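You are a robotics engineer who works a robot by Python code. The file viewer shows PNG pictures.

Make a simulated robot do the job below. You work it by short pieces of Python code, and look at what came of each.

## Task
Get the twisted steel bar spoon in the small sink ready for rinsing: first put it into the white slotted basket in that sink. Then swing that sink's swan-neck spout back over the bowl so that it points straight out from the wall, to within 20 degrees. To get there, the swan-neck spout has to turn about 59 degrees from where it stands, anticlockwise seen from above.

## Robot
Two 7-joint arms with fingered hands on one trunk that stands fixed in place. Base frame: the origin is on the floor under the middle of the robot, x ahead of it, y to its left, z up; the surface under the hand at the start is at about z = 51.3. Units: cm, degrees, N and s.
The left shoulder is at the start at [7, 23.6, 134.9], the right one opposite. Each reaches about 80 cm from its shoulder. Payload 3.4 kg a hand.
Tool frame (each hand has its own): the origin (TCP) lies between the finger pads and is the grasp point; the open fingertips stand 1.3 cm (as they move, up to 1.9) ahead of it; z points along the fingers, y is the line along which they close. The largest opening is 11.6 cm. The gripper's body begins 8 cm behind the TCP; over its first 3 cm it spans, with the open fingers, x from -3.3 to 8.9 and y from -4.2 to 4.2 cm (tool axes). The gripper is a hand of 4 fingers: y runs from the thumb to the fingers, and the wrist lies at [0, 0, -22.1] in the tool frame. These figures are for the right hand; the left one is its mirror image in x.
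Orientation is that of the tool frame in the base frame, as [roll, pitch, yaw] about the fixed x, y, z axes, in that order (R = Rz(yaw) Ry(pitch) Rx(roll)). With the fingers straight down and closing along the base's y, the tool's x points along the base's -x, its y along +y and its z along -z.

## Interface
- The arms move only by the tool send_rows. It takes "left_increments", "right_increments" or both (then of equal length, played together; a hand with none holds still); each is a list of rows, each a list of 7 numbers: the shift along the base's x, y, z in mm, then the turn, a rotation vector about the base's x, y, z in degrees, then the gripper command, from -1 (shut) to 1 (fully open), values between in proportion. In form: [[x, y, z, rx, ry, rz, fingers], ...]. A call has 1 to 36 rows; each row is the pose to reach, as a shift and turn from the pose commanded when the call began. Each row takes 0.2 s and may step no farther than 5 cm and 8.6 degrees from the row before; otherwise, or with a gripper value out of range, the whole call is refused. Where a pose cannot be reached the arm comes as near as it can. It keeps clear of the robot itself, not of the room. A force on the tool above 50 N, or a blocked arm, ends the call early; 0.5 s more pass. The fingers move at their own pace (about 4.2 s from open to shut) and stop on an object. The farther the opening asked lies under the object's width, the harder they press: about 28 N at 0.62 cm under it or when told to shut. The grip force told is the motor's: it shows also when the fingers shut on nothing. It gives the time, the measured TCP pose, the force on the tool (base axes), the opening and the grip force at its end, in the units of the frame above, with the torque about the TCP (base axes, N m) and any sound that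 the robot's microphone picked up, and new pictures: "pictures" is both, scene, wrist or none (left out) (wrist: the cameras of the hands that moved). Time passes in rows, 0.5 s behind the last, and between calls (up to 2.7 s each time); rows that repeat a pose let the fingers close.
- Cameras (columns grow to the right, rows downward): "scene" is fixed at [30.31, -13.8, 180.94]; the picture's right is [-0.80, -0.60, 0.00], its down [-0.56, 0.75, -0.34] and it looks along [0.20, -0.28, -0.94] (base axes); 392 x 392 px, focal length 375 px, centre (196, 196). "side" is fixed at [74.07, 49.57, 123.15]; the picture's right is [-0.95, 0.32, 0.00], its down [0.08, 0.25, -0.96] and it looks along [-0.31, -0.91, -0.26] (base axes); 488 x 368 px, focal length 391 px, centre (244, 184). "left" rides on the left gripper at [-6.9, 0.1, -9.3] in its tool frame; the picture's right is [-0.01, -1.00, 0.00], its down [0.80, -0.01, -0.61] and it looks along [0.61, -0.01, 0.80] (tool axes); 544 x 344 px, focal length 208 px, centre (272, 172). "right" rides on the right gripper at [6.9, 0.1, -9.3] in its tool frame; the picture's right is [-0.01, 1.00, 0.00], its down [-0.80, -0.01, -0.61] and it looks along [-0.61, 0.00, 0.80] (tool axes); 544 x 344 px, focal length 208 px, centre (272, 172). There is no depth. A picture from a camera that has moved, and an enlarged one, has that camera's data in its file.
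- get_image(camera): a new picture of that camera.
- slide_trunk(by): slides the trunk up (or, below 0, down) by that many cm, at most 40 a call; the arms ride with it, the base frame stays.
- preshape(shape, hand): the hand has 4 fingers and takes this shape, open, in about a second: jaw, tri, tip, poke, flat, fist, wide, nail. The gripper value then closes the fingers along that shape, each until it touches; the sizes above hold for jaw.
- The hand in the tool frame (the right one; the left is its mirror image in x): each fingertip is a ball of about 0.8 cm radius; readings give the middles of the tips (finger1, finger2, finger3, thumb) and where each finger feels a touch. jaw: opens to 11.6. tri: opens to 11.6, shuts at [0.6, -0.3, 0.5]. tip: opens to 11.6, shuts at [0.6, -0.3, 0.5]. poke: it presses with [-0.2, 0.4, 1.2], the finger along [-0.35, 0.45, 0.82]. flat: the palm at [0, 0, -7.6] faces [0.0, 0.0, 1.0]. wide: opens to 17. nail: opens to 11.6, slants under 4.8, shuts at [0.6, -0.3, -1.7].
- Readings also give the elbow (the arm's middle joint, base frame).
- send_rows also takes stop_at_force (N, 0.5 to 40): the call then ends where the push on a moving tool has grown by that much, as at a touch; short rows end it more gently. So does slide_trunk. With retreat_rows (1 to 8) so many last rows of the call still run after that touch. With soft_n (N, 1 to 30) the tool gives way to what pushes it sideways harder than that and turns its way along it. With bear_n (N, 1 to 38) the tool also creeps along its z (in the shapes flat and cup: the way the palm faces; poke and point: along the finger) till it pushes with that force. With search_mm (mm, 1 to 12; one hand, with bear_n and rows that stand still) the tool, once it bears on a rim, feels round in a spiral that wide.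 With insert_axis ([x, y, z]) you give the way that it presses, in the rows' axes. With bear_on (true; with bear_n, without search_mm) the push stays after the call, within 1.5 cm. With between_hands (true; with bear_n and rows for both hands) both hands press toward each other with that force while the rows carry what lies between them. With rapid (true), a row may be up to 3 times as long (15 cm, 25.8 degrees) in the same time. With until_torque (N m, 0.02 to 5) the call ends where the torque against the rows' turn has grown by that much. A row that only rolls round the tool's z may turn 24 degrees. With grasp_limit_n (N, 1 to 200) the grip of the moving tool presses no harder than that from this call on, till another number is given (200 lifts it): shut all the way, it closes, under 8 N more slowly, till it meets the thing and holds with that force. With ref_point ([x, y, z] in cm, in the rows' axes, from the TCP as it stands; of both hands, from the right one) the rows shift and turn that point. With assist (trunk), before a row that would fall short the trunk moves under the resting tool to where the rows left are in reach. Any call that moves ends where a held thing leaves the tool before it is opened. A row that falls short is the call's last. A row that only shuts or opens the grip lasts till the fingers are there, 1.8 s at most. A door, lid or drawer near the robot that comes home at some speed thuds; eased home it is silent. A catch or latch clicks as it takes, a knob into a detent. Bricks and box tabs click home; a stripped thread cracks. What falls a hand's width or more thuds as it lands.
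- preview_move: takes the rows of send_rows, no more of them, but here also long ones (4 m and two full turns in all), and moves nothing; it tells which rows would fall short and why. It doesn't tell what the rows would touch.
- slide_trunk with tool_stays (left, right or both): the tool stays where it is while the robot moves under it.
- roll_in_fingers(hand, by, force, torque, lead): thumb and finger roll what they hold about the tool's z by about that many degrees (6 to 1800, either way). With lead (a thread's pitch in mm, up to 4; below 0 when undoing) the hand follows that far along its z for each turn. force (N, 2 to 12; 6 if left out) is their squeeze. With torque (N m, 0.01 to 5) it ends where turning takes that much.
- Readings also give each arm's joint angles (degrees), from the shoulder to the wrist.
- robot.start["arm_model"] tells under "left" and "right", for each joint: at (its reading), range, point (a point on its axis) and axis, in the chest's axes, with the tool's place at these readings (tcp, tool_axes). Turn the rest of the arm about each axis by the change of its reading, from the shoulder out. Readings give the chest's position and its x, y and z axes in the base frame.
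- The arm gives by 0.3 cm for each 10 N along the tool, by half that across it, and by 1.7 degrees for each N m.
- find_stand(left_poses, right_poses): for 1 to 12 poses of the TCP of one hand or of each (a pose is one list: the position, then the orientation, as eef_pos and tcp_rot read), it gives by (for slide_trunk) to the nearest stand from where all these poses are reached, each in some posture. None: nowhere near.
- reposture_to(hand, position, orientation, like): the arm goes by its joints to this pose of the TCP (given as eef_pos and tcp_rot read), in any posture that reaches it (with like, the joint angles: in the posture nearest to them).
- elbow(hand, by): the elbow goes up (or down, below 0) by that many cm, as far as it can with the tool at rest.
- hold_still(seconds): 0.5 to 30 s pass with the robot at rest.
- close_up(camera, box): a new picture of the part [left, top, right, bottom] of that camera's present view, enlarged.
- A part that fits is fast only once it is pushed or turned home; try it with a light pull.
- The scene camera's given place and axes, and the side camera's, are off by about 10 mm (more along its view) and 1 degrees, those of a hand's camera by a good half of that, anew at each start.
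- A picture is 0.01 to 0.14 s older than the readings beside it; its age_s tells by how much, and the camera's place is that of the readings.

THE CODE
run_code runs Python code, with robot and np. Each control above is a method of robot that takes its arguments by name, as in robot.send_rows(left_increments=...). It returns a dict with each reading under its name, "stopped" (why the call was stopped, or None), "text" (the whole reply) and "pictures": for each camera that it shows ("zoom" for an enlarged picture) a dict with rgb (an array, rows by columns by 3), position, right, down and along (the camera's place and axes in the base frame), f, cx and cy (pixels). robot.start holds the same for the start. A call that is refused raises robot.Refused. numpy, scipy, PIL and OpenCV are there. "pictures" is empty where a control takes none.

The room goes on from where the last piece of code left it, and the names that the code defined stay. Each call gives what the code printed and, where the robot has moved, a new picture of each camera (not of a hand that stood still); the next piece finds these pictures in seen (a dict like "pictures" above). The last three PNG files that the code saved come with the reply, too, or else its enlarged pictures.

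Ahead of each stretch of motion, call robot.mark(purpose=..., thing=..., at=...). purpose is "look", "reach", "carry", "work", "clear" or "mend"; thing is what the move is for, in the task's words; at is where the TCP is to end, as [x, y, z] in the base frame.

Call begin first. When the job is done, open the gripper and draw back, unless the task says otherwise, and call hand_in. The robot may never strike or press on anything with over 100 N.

Request:
begin()

```text
The code runs in /workdir/runs/start0.
clock: 0.0
left_eef_pos: [40.37, -7.96, 127.48]
left_tcp_rot: [179.9, -0.1, 180.0]
left_force: [0.0, -0.9, 0.0]
left_moment: [-0.03, 0.03, -0.02]
left_width: 11.61
left_finger_force: 0.1
left_shape: jaw
left_fingertips: [[-1.91, 6.68, 0.55], [1.84, 6.58, 0.51], [1.91, -6.65, 0.47], [-1.88, -6.61, 0.46]]
left_joint angles: [110.1, 1.2, -85.5, 79.8, -70.9, 98.0, -9.2]
left_elbow: [32.69, 21.35, 144.71]
right_eef_pos: [32.77, -45.41, 128.7]
right_tcp_rot: [-180.0, -0.1, 180.0]
right_force: [-0.5, -0.1, 0.5]
right_moment: [0.0, 0.02, -0.03]
right_width: 11.61
right_finger_force: 0.0
right_shape: jaw
right_fingertips: [[1.9, 6.63, 0.52], [-1.93, 6.62, 0.54], [-1.93, -6.57, 0.5], [1.85, -6.58, 0.47]]
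right_joint angles: [24.2, 133.1, -21.2, 112.1, -50.7, 84.0, 92.6]
right_elbow: [2.04, -44.44, 152.34]
trunk travel left (down, up): [-85.5, 8.5]
chest position: [0.23, -0.1, 134.79]
chest axes: [[1.0, 0.0002, -0.002], [-0.0002, 1.0, 0.0018], [0.002, -0.0018, 1.0]]
at 0 s; pictures: scene, right, left, side
```

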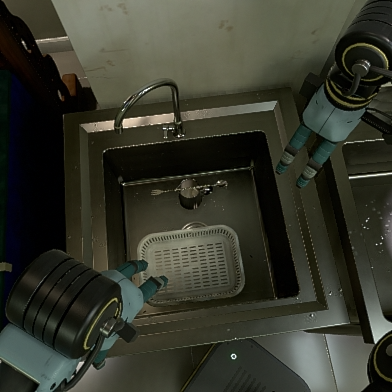

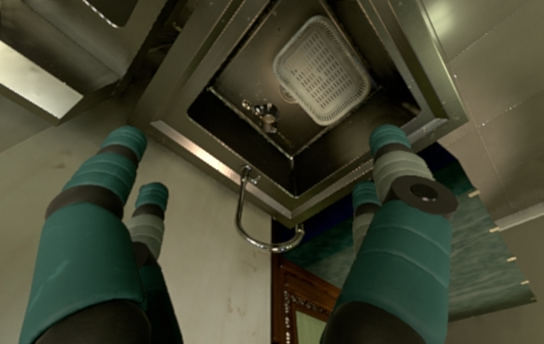

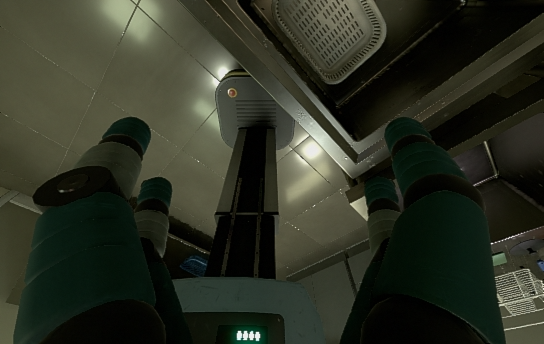

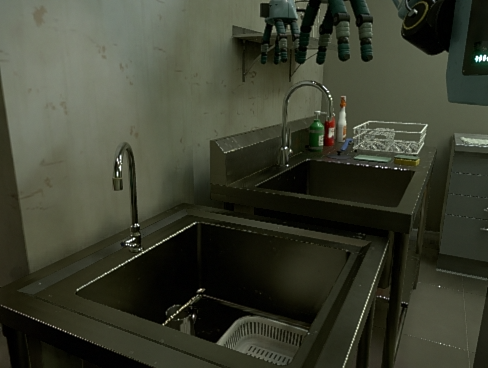

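```python
import numpy as np
from PIL import Image
print(robot.start.keys())
for k,v in robot.start['pictures'].items():
    print(k, {a:(b if a!='rgb' else b.shape) for a,b in v.items()})
print(robot.start['arm_model'])
z1=robot.close_up(camera='scene', box=[140,150,240,250])
print(z1['text'])
z2=robot.close_up(camera='right', box=[225,80,305,145])
z3=robot.close_up(camera='side', box=[150,275,230,345])
for z in (z1,z2,z3):
    print({a:(b if a!='rgb' else b.shape) for a,b in z['pictures']['zoom'].items()})
```

```text
dict_keys(['stopped', 'text', 'clock', 'left_eef_pos', 'left_tcp_rot', 'left_force', 'left_moment', 'left_width', 'left_finger_force', 'left_shape', 'left_fingertips', 'left_joint angles', 'left_elbow', 'right_eef_pos', 'right_tcp_rot', 'right_force', 'right_moment', 'right_width', 'right_finger_force', 'right_shape', 'right_fingertips', 'right_joint angles', 'right_elbow', 'trunk travel left (down, up)', 'chest position', 'chest axes', 'pictures', 'arm_model'])
scene {'position': array([ 30.31, -13.8 , 180.94]), 'right': array([-0.8031, -0.5959,  0.    ]), 'down': array([-0.5596,  0.7542, -0.3436]), 'along': array([ 0.2048, -0.276 , -0.9391]), 'f': 374.9, 'cx': 196.0, 'cy': 196.0, 'age_s': 0.076, 'rgb': (392, 392, 3)}
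right {'position': array([ 25.88, -45.27, 137.97]), 'right': array([9.1e-03, 1.0e+00, 4.0e-04]), 'down': array([ 0.7952, -0.0075,  0.6063]), 'along': array([ 0.6063, -0.0052, -0.7952]), 'f': 207.8, 'cx': 272.0, 'cy': 172.0, 'age_s': 0.04, 'rgb': (344, 544, 3)}
left {'position': array([ 47.22,  -7.89, 136.68]), 'right': array([ 0.0091, -1.    , -0.0023]), 'down': array([-0.794 , -0.0087,  0.6078]), 'along': array([-0.6078, -0.0037, -0.794 ]), 'f': 207.8, 'cx': 272.0, 'cy': 172.0, 'age_s': 0.025, 'rgb': (344, 544, 3)}
side {'position': array([ 74.07,  49.57, 123.15]), 'right': array([-0.9485,  0.3168,  0.    ]), 'down': array([ 0.0836,  0.2503, -0.9646]), 'along': array([-0.3056, -0.9149, -0.2639]), 'f': 391.4, 'cx': 244.0, 'cy': 184.0, 'age_s': 0.08, 'rgb': (368, 488, 3)}
{'left': {'at': [110.12, 1.24, -85.55, 79.85, -70.91, 97.98, -9.22], 'range': [[-66.0, 170.0], [-23.0, 147.0], [-147.0, 147.0], [2.0, 144.0], [-164.0, 164.0], [-115.0, 115.0], [-172.0, 172.0]], 'point': [[6.73, 17.16, -0.01], [6.73, 23.85, -0.02], [14.43, 24.03, 2.82], [32.37, 21.6, 9.67], [36.56, 12.67, 11.98], [39.84, -7.49, 14.91], [39.85, -7.5, 9.41]], 'axis': [[0.0, -1.0, 0.0018], [-0.3459, 0.0016, 0.9383], [-0.9381, -0.0223, -0.3458], [0.3464, -0.0793, -0.9347], [-0.1589, 0.9771, -0.1418], [0.987, 0.1608, 0.0023], [-0.0028, 0.0025, 1.0]], 'slides': [False, False, False, False, False, False, False], 'tcp': [39.9, -7.55, -7.23], 'tool_axes': [[-1.0, -0.0007, -0.0028], [-0.0007, 1.0, -0.0025], [0.0028, -0.0025, -1.0]]}, 'right': {'at': [24.2, 133.09, -21.22, 112.09, -50.73, 83.98, 92.61], 'range': [[-66.0, 170.0], [-23.0, 147.0], [-147.0, 147.0], [2.0, 144.0], [-164.0, 164.0], [-115.0, 115.0], [-172.0, 172.0]], 'point': [[6.73, -16.68, 0.05], [6.73, -23.37, 0.06], [4.42, -29.36, 5.18], [1.78, -44.02,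 17.54], [11.72, -45.79, 18.36], [32.23, -44.85, 16.26], [32.25, -44.87, 10.76]], 'axis': [[0.0, -1.0, 0.0018], [-0.9113, -0.0007, -0.4118], [-0.2813, -0.7292, 0.6238], [0.0496, 0.6382, 0.7683], [0.9938, 0.0453, -0.1018], [-0.0459, 0.9989, -0.0029], [0.0033, -0.0027, -1.0]], 'slides': [False, False, False, False, False, False, False], 'tcp': [32.3, -44.91, -5.88], 'tool_axes': [[-1.0, -0.0003, -0.0033], [-0.0003, 1.0, -0.0027], [0.0033, -0.0027, -1.0]]}}
3.92 times; it has an f, cx and cy of its own
{'position': array([ 30.31, -13.8 , 180.94]), 'right': array([-0.8031, -0.5959,  0.    ]), 'down': array([-0.5596,  0.7542, -0.3436]), 'along': array([ 0.2048, -0.276 , -0.9391]), 'f': 1469.8, 'cx': 219.5, 'cy': 180.3, 'age_s': 0.076, 'rgb': (392, 392, 3)}
{'position': array([ 25.88, -45.27, 137.97]), 'right': array([9.1e-03, 1.0e+00, 4.0e-04]), 'down': array([ 0.7952, -0.0075,  0.6063]), 'along': array([ 0.6063, -0.0052, -0.7952]), 'f': 1099.9, 'cx': 309.0, 'cy': 486.9, 'age_s': 0.04, 'rgb': (344, 544, 3)}
{'position': array([ 74.07,  49.57, 123.15]), 'right': array([-0.9485,  0.3168,  0.    ]), 'down': array([ 0.0836,  0.2503, -0.9646]), 'along': array([-0.3056, -0.9149, -0.2639]), 'f': 2057.6, 'cx': 527.9, 'cy': -478.4, 'age_s': 0.08, 'rgb': (368, 488, 3)}
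at 0 s; pictures: 002_zoom.png, 003_zoom.png, 004_zoom.png
```

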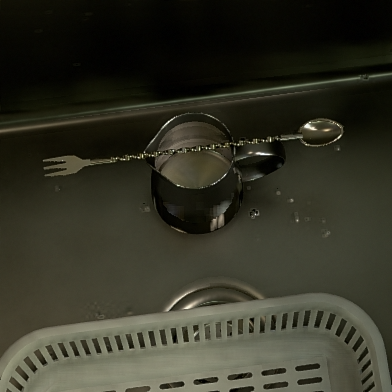

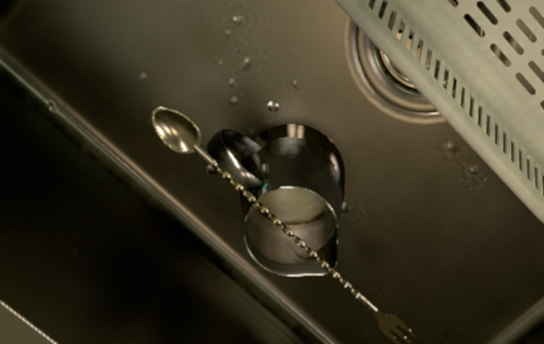

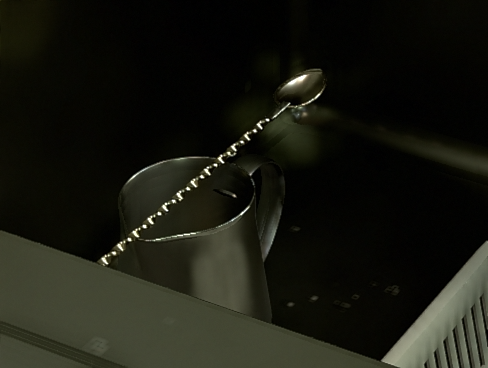

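```python
def ray(c,u,v):
    d=np.array(c['along'])+np.array(c['right'])*(u-c['cx'])/c['f']+np.array(c['down'])*(v-c['cy'])/c['f']
    return np.array(c['position'],float), d/np.linalg.norm(d)
def tri(*obs):
    A=np.zeros((3,3));b=np.zeros(3);rs=[]
    for c,u,v in obs:
        p,d=ray(c,u,v);M=np.eye(3)-np.outer(d,d);A+=M;b+=M@p;rs.append((p,M))
    x=np.linalg.solve(A,b)
    return x.round(2),[round(float(np.linalg.norm(M@(x-p))),2) for p,M in rs]
def proj(c,x):
    d=np.array(x,float)-np.array(c['position']);z=d@c['along']
    return np.array([c['cx']+c['f']*(d@c['right'])/z, c['cy']+c['f']*(d@c['down'])/z])
def atz(c,u,v,z):
    p,d=ray(c,u,v);return (p+d*(z-p[2])/d[2]).round(2)
Z1,Z2,Z3=[z['pictures']['zoom'] for z in (z1,z2,z3)]
print('bowl tip',tri((Z1,343,129),(Z2,156,108),(Z3,322,70)))
print('bowl neck',tri((Z1,300,136),(Z2,196,148),(Z3,288,105)))
print('fork neck',tri((Z1,91,162),(Z2,378,310)))
print('spout',tri((Z1,144,154),(Z2,328,272),(Z3,130,237)))
S=robot.start['pictures']
def zoom(cam,box,name=None,gain=1.0,gamma=0.7,scale=2):
    z=robot.close_up(camera=cam, box=box)['pictures']['zoom']
    if name:
        save(z,name,gain,gamma,scale)
    return z
def save(z,name,gain=1.0,gamma=0.7,scale=2):
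    im=(np.clip(z['rgb']/255.*gain,0,1)**gamma*255).astype(np.uint8)
    I=Image.fromarray(im);I=I.resize((I.width*scale,I.height*scale),Image.BICUBIC);I.save(name)
A1=zoom('scene',[55,60,355,360],'a1.png')
A2=zoom('right',[125,0,485,270],'a2.png')
A3=zoom('side',[0,130,400,368],'a3.png')
```

```text
bowl tip (array([ 51.1 , -57.69,  60.32]), [1.89, 1.51, 0.59])
bowl neck (array([ 53.85, -54.99,  60.15]), [1.87, 1.48, 0.68])
fork neck (array([ 63.31, -41.15,  69.48]), [0.72, 0.72])
spout (array([ 63.99, -45.54,  59.84]), [1.88, 1.48, 0.67])
at 0 s; pictures: a1.png, a2.png, a3.png
```

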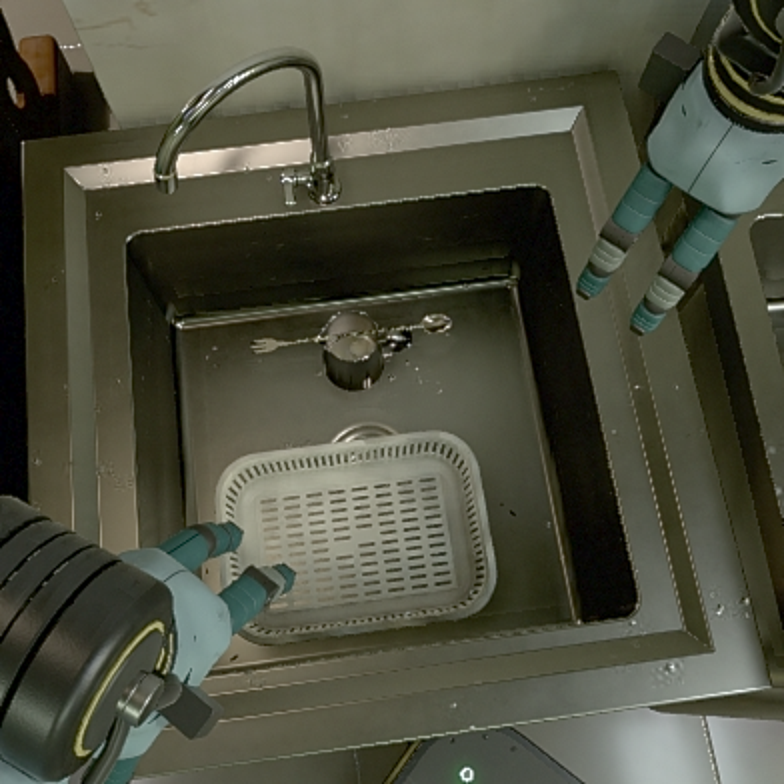

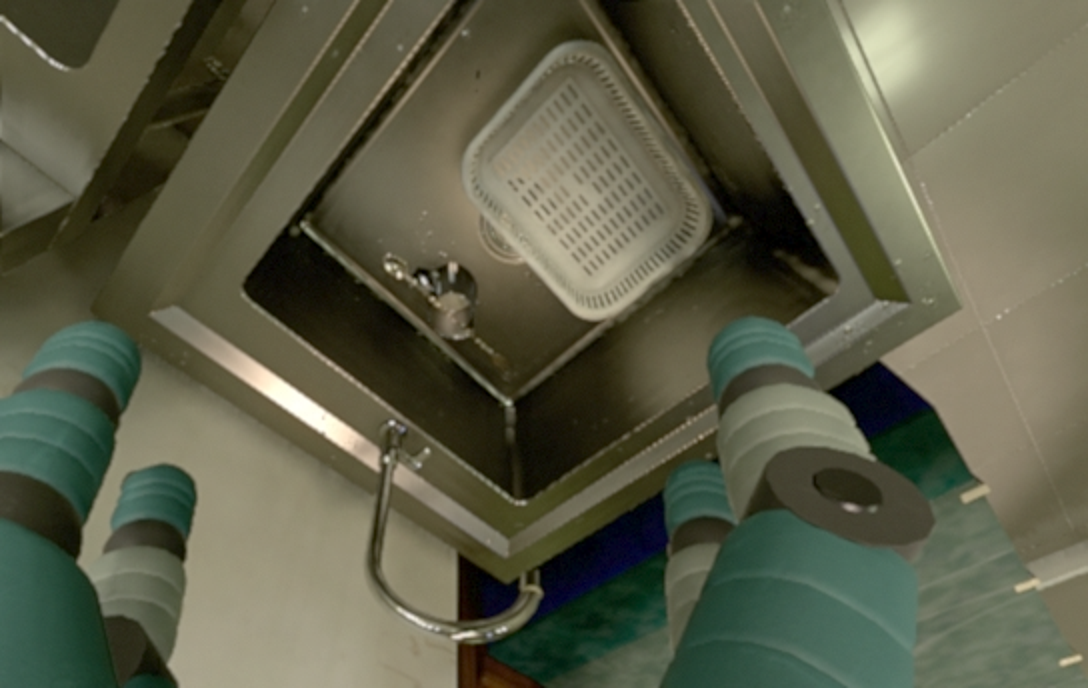

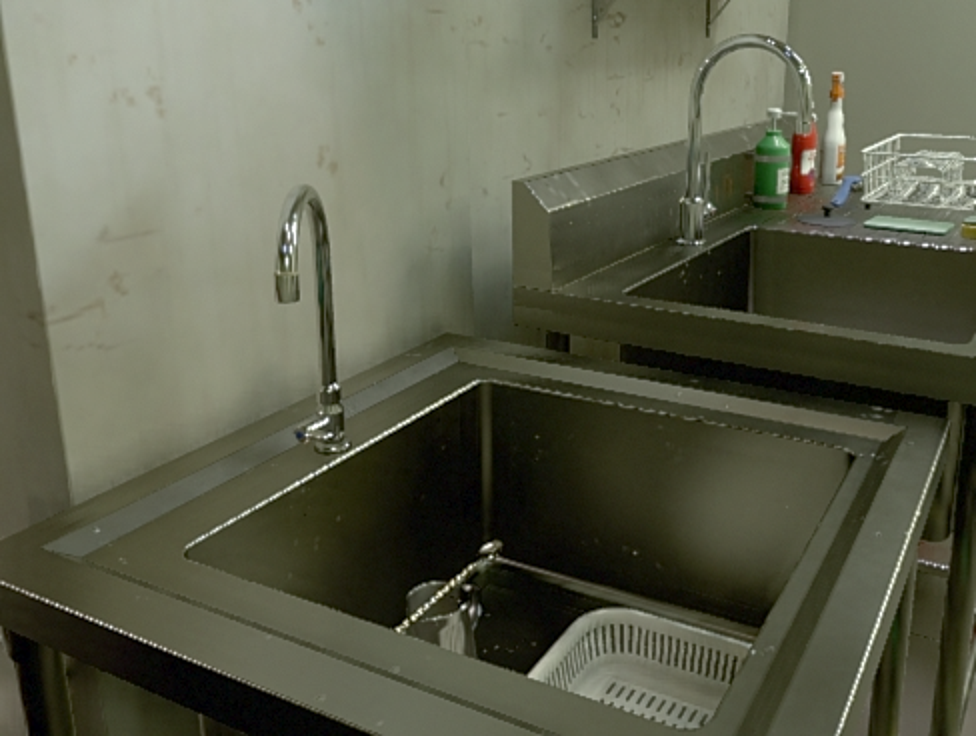

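```python
B1=zoom('scene',[105,65,195,155],'b1.png')
B2=zoom('right',[205,155,345,265],'b2.png')
B3=zoom('side',[60,135,220,260],'b3.png')
for z in (A1,A2,A3,B1,B2,B3): print(z['f'],z['cx'],z['cy'],z['rgb'].shape)
```

```text
489.9 184.2 177.7 (392, 392, 3)
264.8 230.0 219.1 (344, 544, 3)
477.5 297.7 143.5 (368, 488, 3)
1633.1 396.4 570.6 (392, 392, 3)
650.0 262.6 53.2 (344, 544, 3)
1152.3 550.2 144.3 (368, 488, 3)
at 0 s; pictures: b1.png, b2.png, b3.png
```

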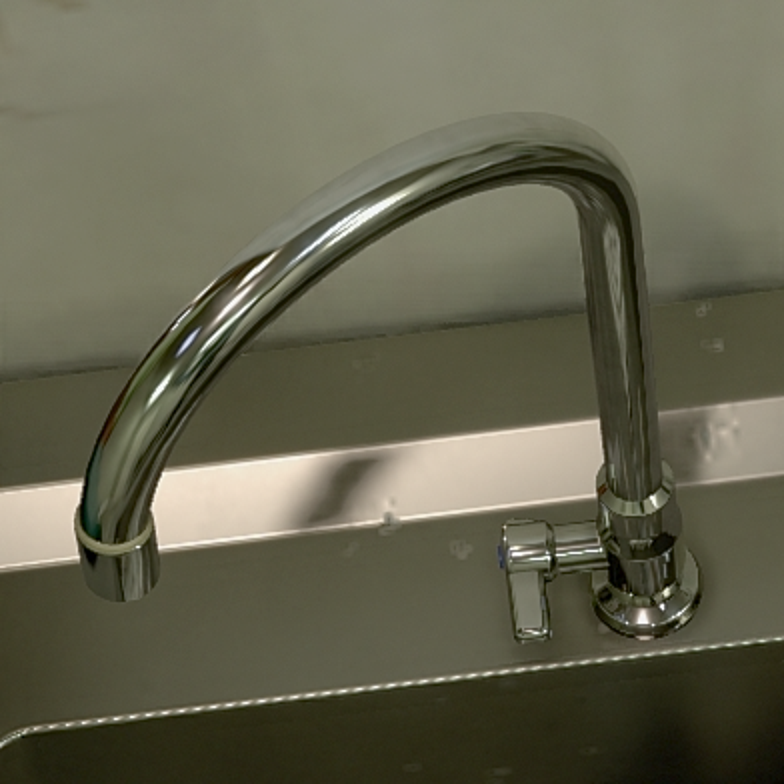

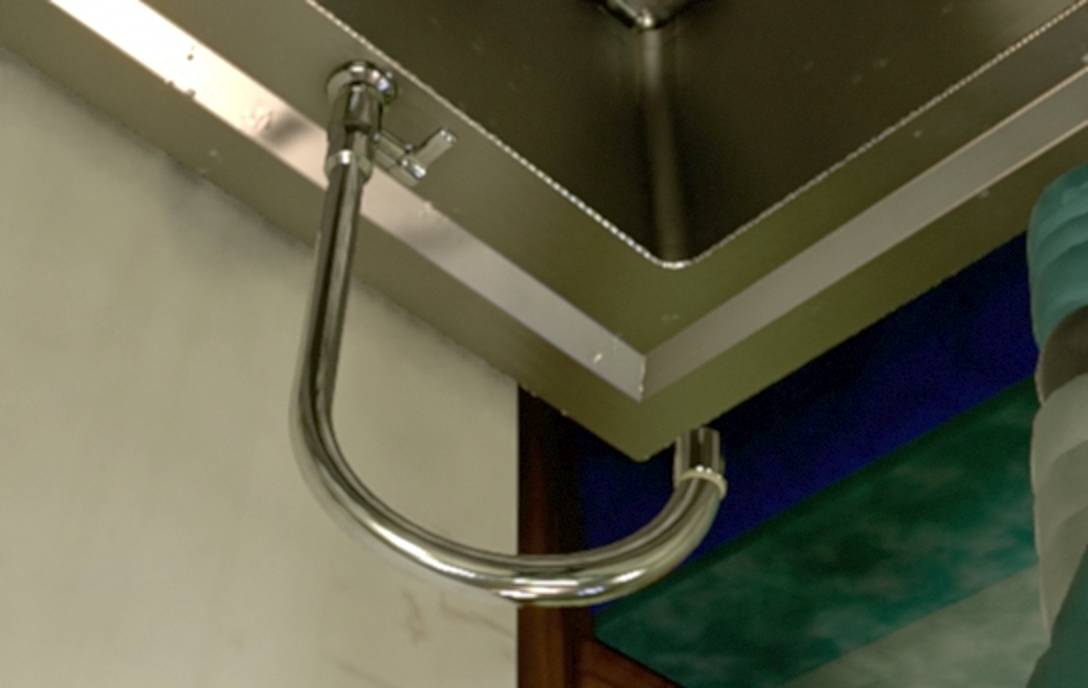

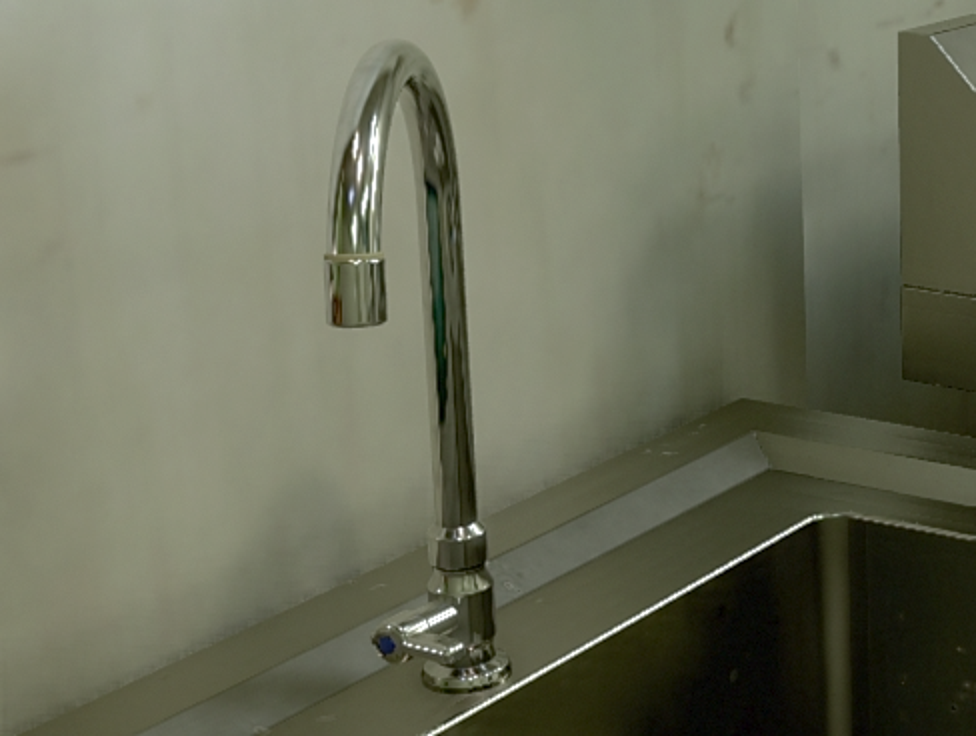

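```python
from scipy.spatial.transform import Rotation as Rot
from PIL import ImageDraw
def Rm(rpy): return Rot.from_euler('xyz',rpy,degrees=True).as_matrix()
def tips(r,h):
    return np.array(r[h+'_eef_pos'])+ (Rm(r[h+'_tcp_rot'])@np.array(r[h+'_fingertips']).T).T
def mark(name,c,pts,scale=2,col=(255,0,0)):
    I=Image.open(name);D=ImageDraw.Draw(I)
    for i,p in enumerate(pts):
        u,v=proj(c,p)*scale
        D.ellipse([u-3,v-3,u+3,v+3],outline=col);D.text((u+5,v),str(i),fill=col)
    I.save(name)
T0=np.vstack([tips(robot.start,'left'),tips(robot.start,'right')]);print(T0)
C1=zoom('scene',[260,135,330,205],'c1.png');mark('c1.png',C1,T0)
C2=zoom('scene',[110,240,180,310],'c2.png');mark('c2.png',C2,T0)
C3=zoom('side',[250,0,390,100],'c3.png');mark('c3.png',C3,T0)
```

```text
[[ 42.27905751  -1.27905024 126.93832687]
 [ 38.52913273  -1.3791199  126.9846972 ]
 [ 38.45916235 -14.60916957 127.00172859]
 [ 42.24917415 -14.56918708 127.00518358]
 [ 30.86909532 -38.78       128.18331692]
 [ 34.69905458 -38.79       128.15663234]
 [ 34.6991244  -51.98       128.19663228]
 [ 30.91918251 -51.99       128.23322957]]
at 0 s; pictures: c1.png, c2.png, c3.png
```

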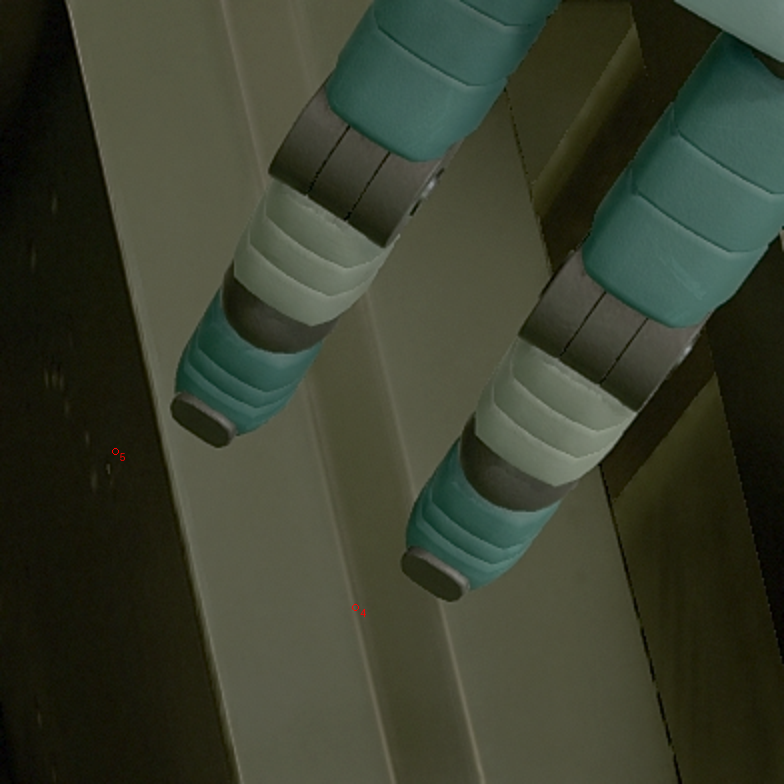

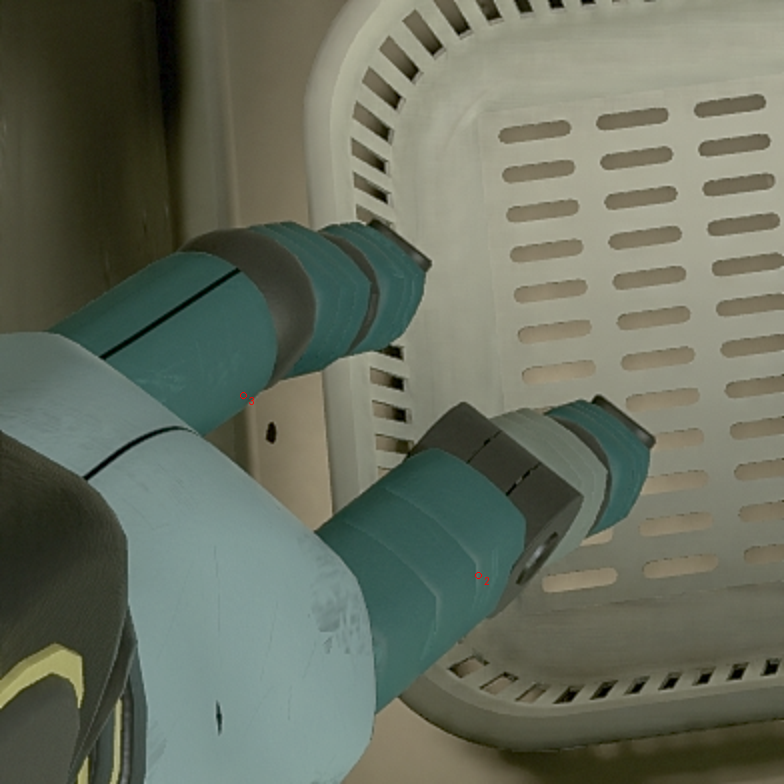

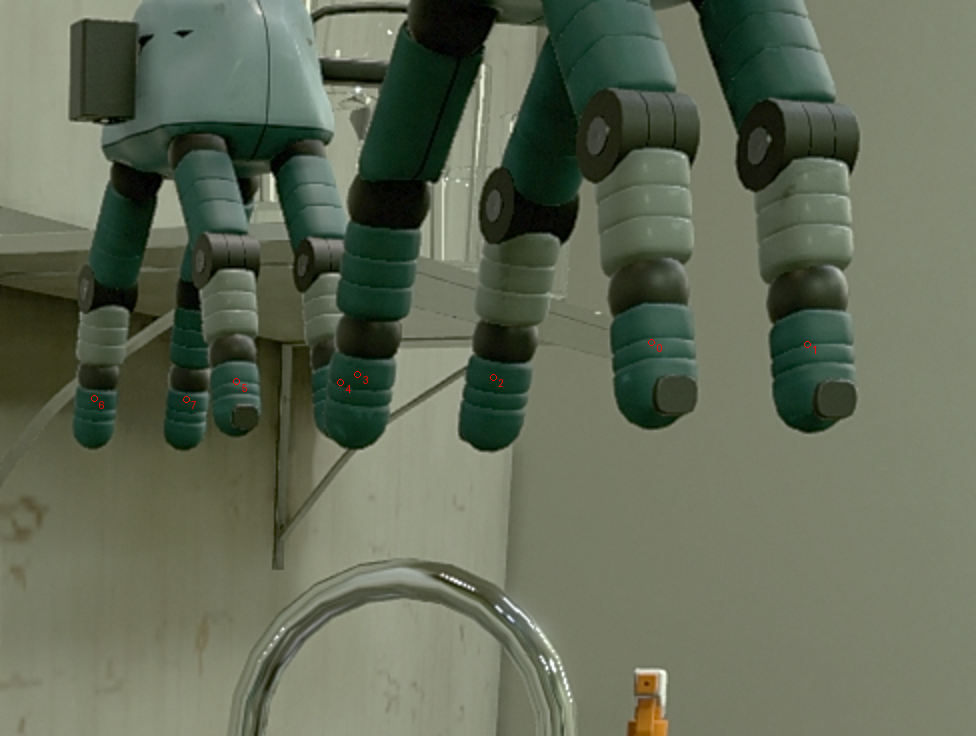

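```python
D1=zoom('right',[265,5,385,135],'d1.png')
D2=zoom('scene',[130,205,255,330],'d2.png')
D3=zoom('left',[230,0,460,190],'d3.png')
```

```text
at 0 s; pictures: d1.png, d2.png, d3.png
```

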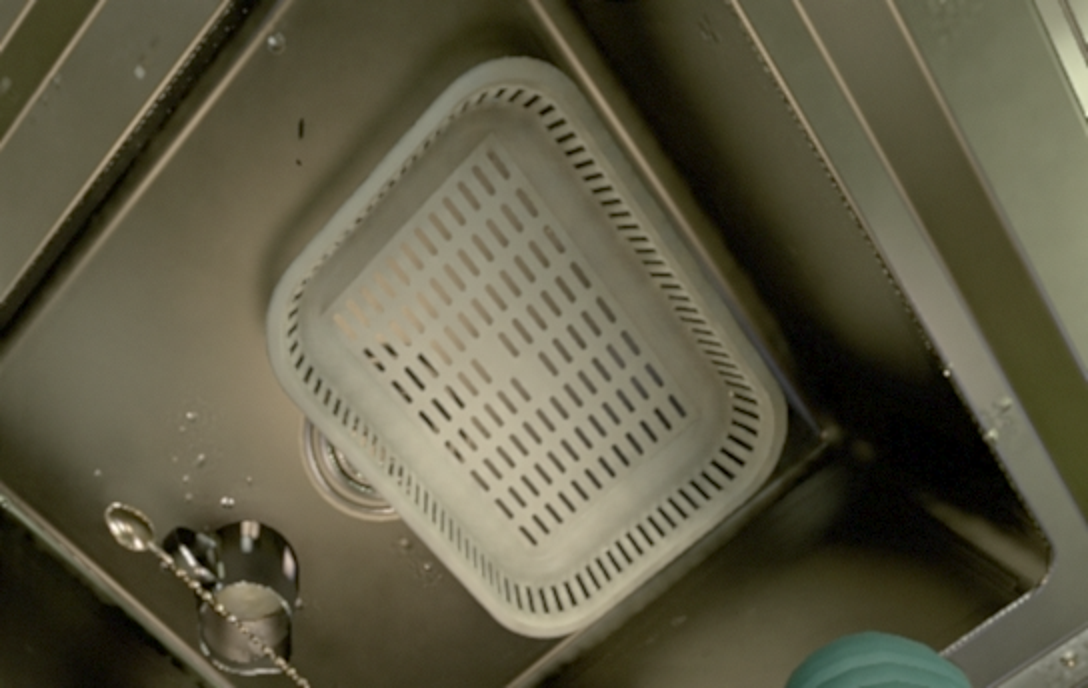

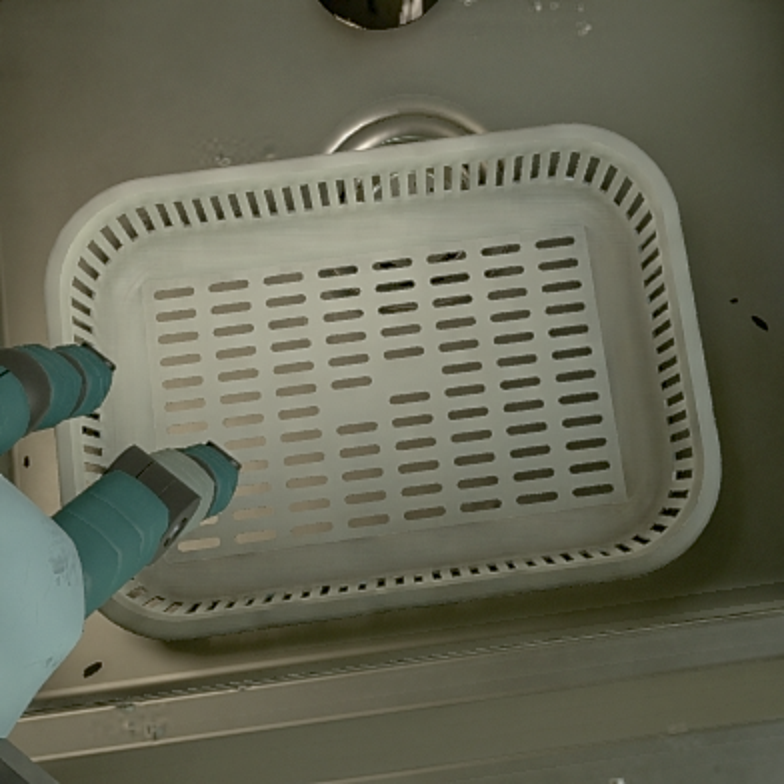

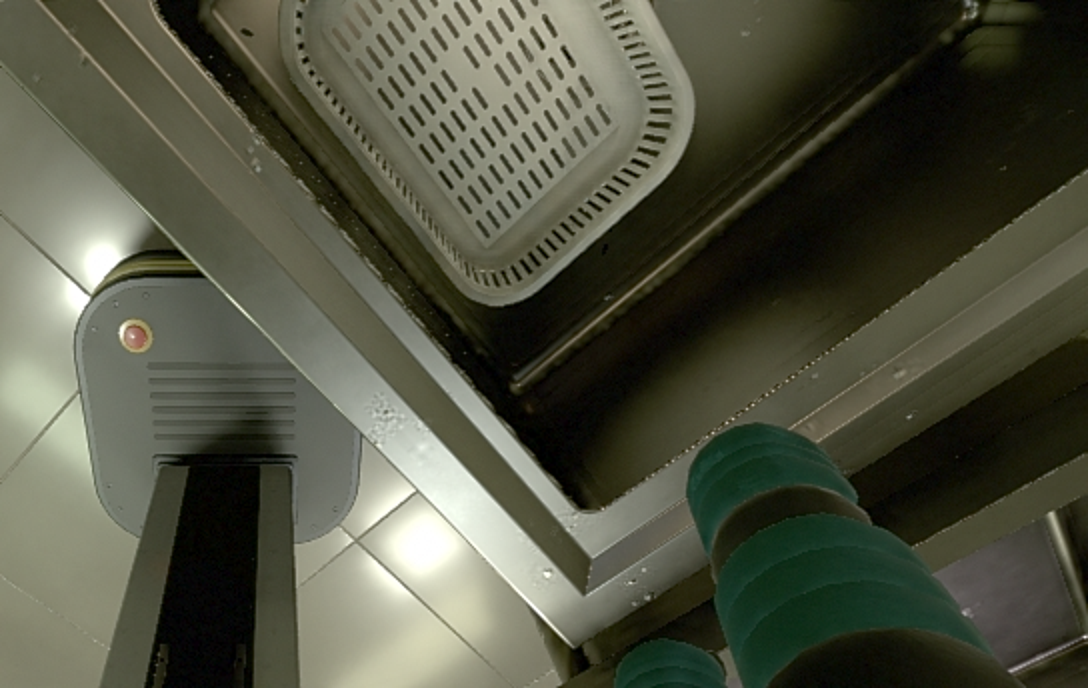

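```python
E1=zoom('right',[60,110,220,230],'e1.png');mark('e1.png',E1,T0[4:])
E2=zoom('right',[310,110,470,230],'e2.png');mark('e2.png',E2,T0[4:])
save(S['left'],'e3.png');mark('e3.png',S['left'],T0[:4])
```

```text
at 0 s; pictures: e1.png, e2.png, e3.png
```

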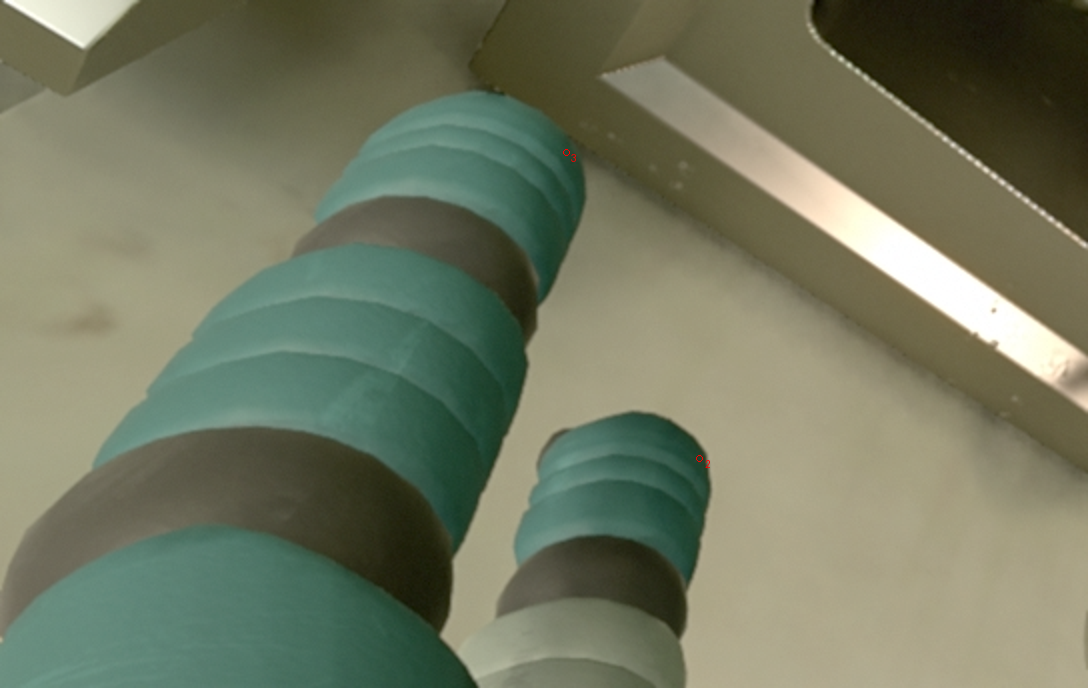

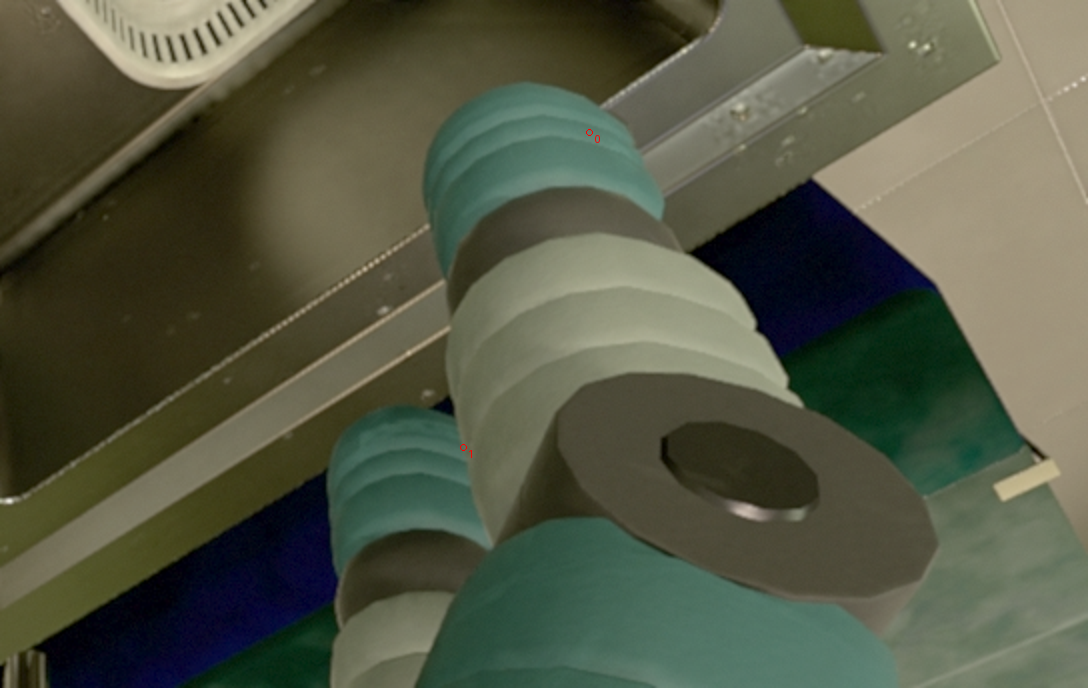

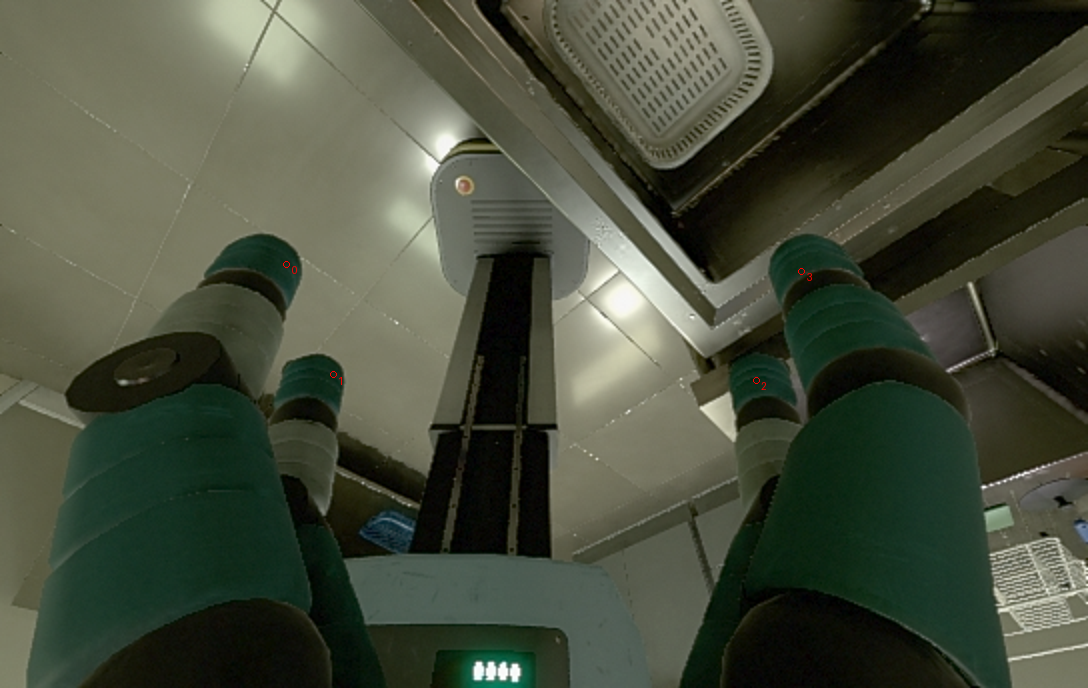

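```python
from scipy.optimize import least_squares
# observations: name -> list of (camname, picture, u, v) in 2x px unless noted
def o(cn,c,u,v,s=2): return (cn,c,u/s,v/s)
OBS={
'OBL':[o('scene',A1,23,142),o('right',B2,641,462)],
'RBLt':[o('scene',A1,65,168),o('right',B2,640,402),o('side',A3,44,547)],
'RBLb':[o('scene',A1,84,191),o('right',B2,644,356),o('side',A3,82,557)],
'OBR':[o('scene',A1,617,71),o('right',E1,470,68),o('side',B3,742,399)],
'RBRt':[o('scene',A1,583,106),o('right',E1,600,76),o('side',B3,755,432)],
'RBRb':[o('scene',A1,571,132),o('right',E1,665,57),o('side',B3,769,469)],
'RFRt':[o('scene',A1,712,652),o('side',A3,906,427),o('left',D3,585,595)],
'noz':[o('scene',B1,114,524),o('right',B2,700,487),o('side',B3,354,258)],
'collar':[o('scene',B1,635,482),o('right',B2,348,168),o('side',B3,457,530)],
'base':[o('scene',B1,647,588),o('right',B2,362,88),o('side',B3,466,672)],
'sBL':[o('scene',D2,174,293),o('right',D1,528,536)],
'sBR':[o('scene',D2,555,242),o('right',D1,345,329),o('left',D3,604,115)],
'sFR':[o('scene',D2,593,490),o('right',D1,498,164),o('left',D3,482,229)],
'sFL':[o('scene',D2,198,545),o('right',D1,678,406)],
'seed':[o('scene',D2,760,323),o('right',D1,301,128),o('left',D3,605,249)],
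'seed2':[o('scene',D2,93,669),o('left',D3,247,32)],
'btip':[o('scene',Z1,343,129,1),o('right',Z2,156,108,1),o('side',Z3,322,70,1)],
'bneck':[o('scene',Z1,300,136,1),o('right',Z2,196,148,1),o('side',Z3,288,105,1)],
'fneck':[o('scene',Z1,91,162,1),o('right',Z2,378,310,1)],
'jspout':[o('scene',Z1,144,154,1),o('right',Z2,330,274,1),o('side',Z3,130,238,1)],
'estop':[o('scene',A1,467,774),o('left',D3,135,335)],
}
del OBS['estop']
KNOWN=[(o('scene',C1,226,384),T0[5]),(o('scene',C1,457,538),T0[4]),(o('scene',C2,372,281),T0[3]),(o('scene',C2,596,456),T0[2]),
(o('side',C3,812,393),T0[1]),(o('side',C3,654,390),T0[0]),(o('side',C3,491,419),T0[2]),(o('side',C3,357,417),T0[3]),
(o('side',C3,236,413),T0[5]),(o('side',C3,94,427),T0[6]),(o('side',C3,185,429),T0[7]),
(o('left',S['left'],262,267),T0[0]),(o('left',S['left'],315,379),T0[1]),(o('left',S['left'],758,379),T0[2]),(o('left',S['left'],806,267),T0[3])]
TANG=[]
for c,i,pp in [(E1,7,[(585,185),(570,137),(535,107),(490,90)]),(E1,6,[(711,480),(700,445),(670,420),(635,411)]),(E2,4,[(423,190),(432,143),(470,100),(525,83)]),(E2,5,[(327,480),(338,438),(370,411),(410,405)])]:
    for u,v in pp: TANG.append((o('right',c,u,v),T0[i]))
CN=['scene','side','right','left']
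def corr(c,p):
    R=np.array([c['right'],c['down'],c['along']]).T
    R2=R@Rot.from_rotvec(p[3:],degrees=True).as_matrix()
    d=dict(c);d['position']=np.array(c['position'])+R@p[:3];d['right'],d['down'],d['along']=R2.T
    return d
def BA(extra=None):
    names=list(OBS)
    X0=np.array([tri(*[(c,u,v) for _,c,u,v in OBS[n]])[0] for n in names])
    def res(x):
        P={n:x[6*i:6*i+6] for i,n in enumerate(CN)};rad=x[24];X=dict(zip(names,x[25:].reshape(-1,3)))
        r=[]
        for n in CN:
            s=1.0 if n in('scene','side') else 0.6
            r+=list(P[n]/np.array([s,s,1.5*s,s,s,s]))
        for n in names:
            for cn,c,u,v in OBS[n]:
                r+=list((proj(corr(c,P[cn]),X[n])-[u,v])/c['f']/0.0015)
        for (cn,c,u,v),p in KNOWN:
            dist=np.linalg.norm(p-c['position'])
            r+=list((proj(corr(c,P[cn]),p)-[u,v])/c['f']*dist/(0.2 if cn!='left' else 0.08))
        for (cn,c,u,v),p in TANG:
            q,d=ray(corr(c,P[cn]),u,v);r.append((np.linalg.norm(np.cross(p-q,d))-rad)/0.05)
        r.append((rad-0.82)/0.05)
        for a,b in [('RBLt','RBRt'),('RBLt','RFRt'),('RBLb','RBRb'),('OBL','RBLt'),('OBR','RBRt'),('sBL','sFR'),('sBR','sFL'),('sBL','sBR')]:
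            r.append((X[a][2]-X[b][2])/0.15)
        r.append((X['seed'][2]-51.3)/0.5)
        r.append((X['fneck'][2]-X['bneck'][2])/0.7)
        if extra: r+=extra(P,X)
        return np.array(r)
    s=least_squares(res,np.r_[np.zeros(24),0.82,X0.ravel()],loss='soft_l1',f_scale=2)
    P={n:s.x[6*i:6*i+6] for i,n in enumerate(CN)};X=dict(zip(names,s.x[25:].reshape(-1,3)))
    print('rms',np.sqrt(np.mean(s.fun**2)),'max',np.abs(s.fun).max(),'rad',s.x[24])
    return P,X
np.set_printoptions(precision=2,suppress=True)
P,X=BA()
for n in P: print(n,P[n])
for n in X: print(n,X[n])
w=X['RBLt']-X['RBRt'];print('wall dir',np.degrees(np.arctan2(w[1],w[0])))
w=X['RFRt']-X['RBRt'];print('out dir',np.degrees(np.arctan2(w[1],w[0])))
w=X['noz']-X['collar'];print('spout dir',np.degrees(np.arctan2(w[1],w[0])),np.hypot(*w[:2]))
w=X['fneck']-X['bneck'];print('spoon dir',np.degrees(np.arctan2(w[1],w[0])))
```

```text
rms 0.38368072212278653 max 1.0595041562276135 rad 0.7904499365871082
scene [-0.74  0.18 -0.5  -1.01 -0.83 -0.85]
side [ 0.09 -0.69  0.47  0.27  0.14 -0.47]
right [ 0.64 -0.35  0.1  -0.2   0.2  -0.29]
left [ 0.23 -0.04  0.55  0.02  0.05  0.53]
OBL [101.97 -36.64  79.77]
RBLt [ 95.49 -37.05  79.75]
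RBLb [ 92.57 -36.74  78.3 ]
OBR [ 51.27 -87.69  79.73]
RBRt [ 51.73 -81.11  79.74]
RBRb [ 51.32 -78.2   78.3 ]
RFRt [  6.93 -36.53  79.77]
noz [ 73.58 -37.11 102.66]
collar [ 70.   -54.12  85.35]
base [ 69.97 -54.07  78.32]
sBL [ 57.14 -23.63  51.25]
sBR [ 41.99 -38.88  51.29]
sFR [ 32.26 -29.13  51.21]
sFL [ 47.38 -13.89  51.28]
seed [ 30.31 -42.2   50.94]
seed2 [47.99 -5.5  49.59]
btip [ 50.88 -55.17  62.46]
bneck [ 53.62 -52.56  62.28]
fneck [ 66.35 -39.5   62.48]
jspout [ 63.54 -43.14  61.88]
wall dir 45.199677892637304
out dir 135.14879052442015
spout dir 78.09031156332075 17.380346825739093
spoon dir 45.738392231447754
at 0 s; pictures: none, as the robot has not moved
```

```python
F1=zoom('scene',[160,160,220,220],'f1.png',gamma=0.55,scale=3)
F2=zoom('right',[235,92,305,147],'f2.png',gamma=0.6,scale=2)
F3=zoom('side',[150,285,230,345],'f3.png',gamma=0.5,scale=2)
```

```text
at 0 s; pictures: f1.png, f2.png, f3.png
```

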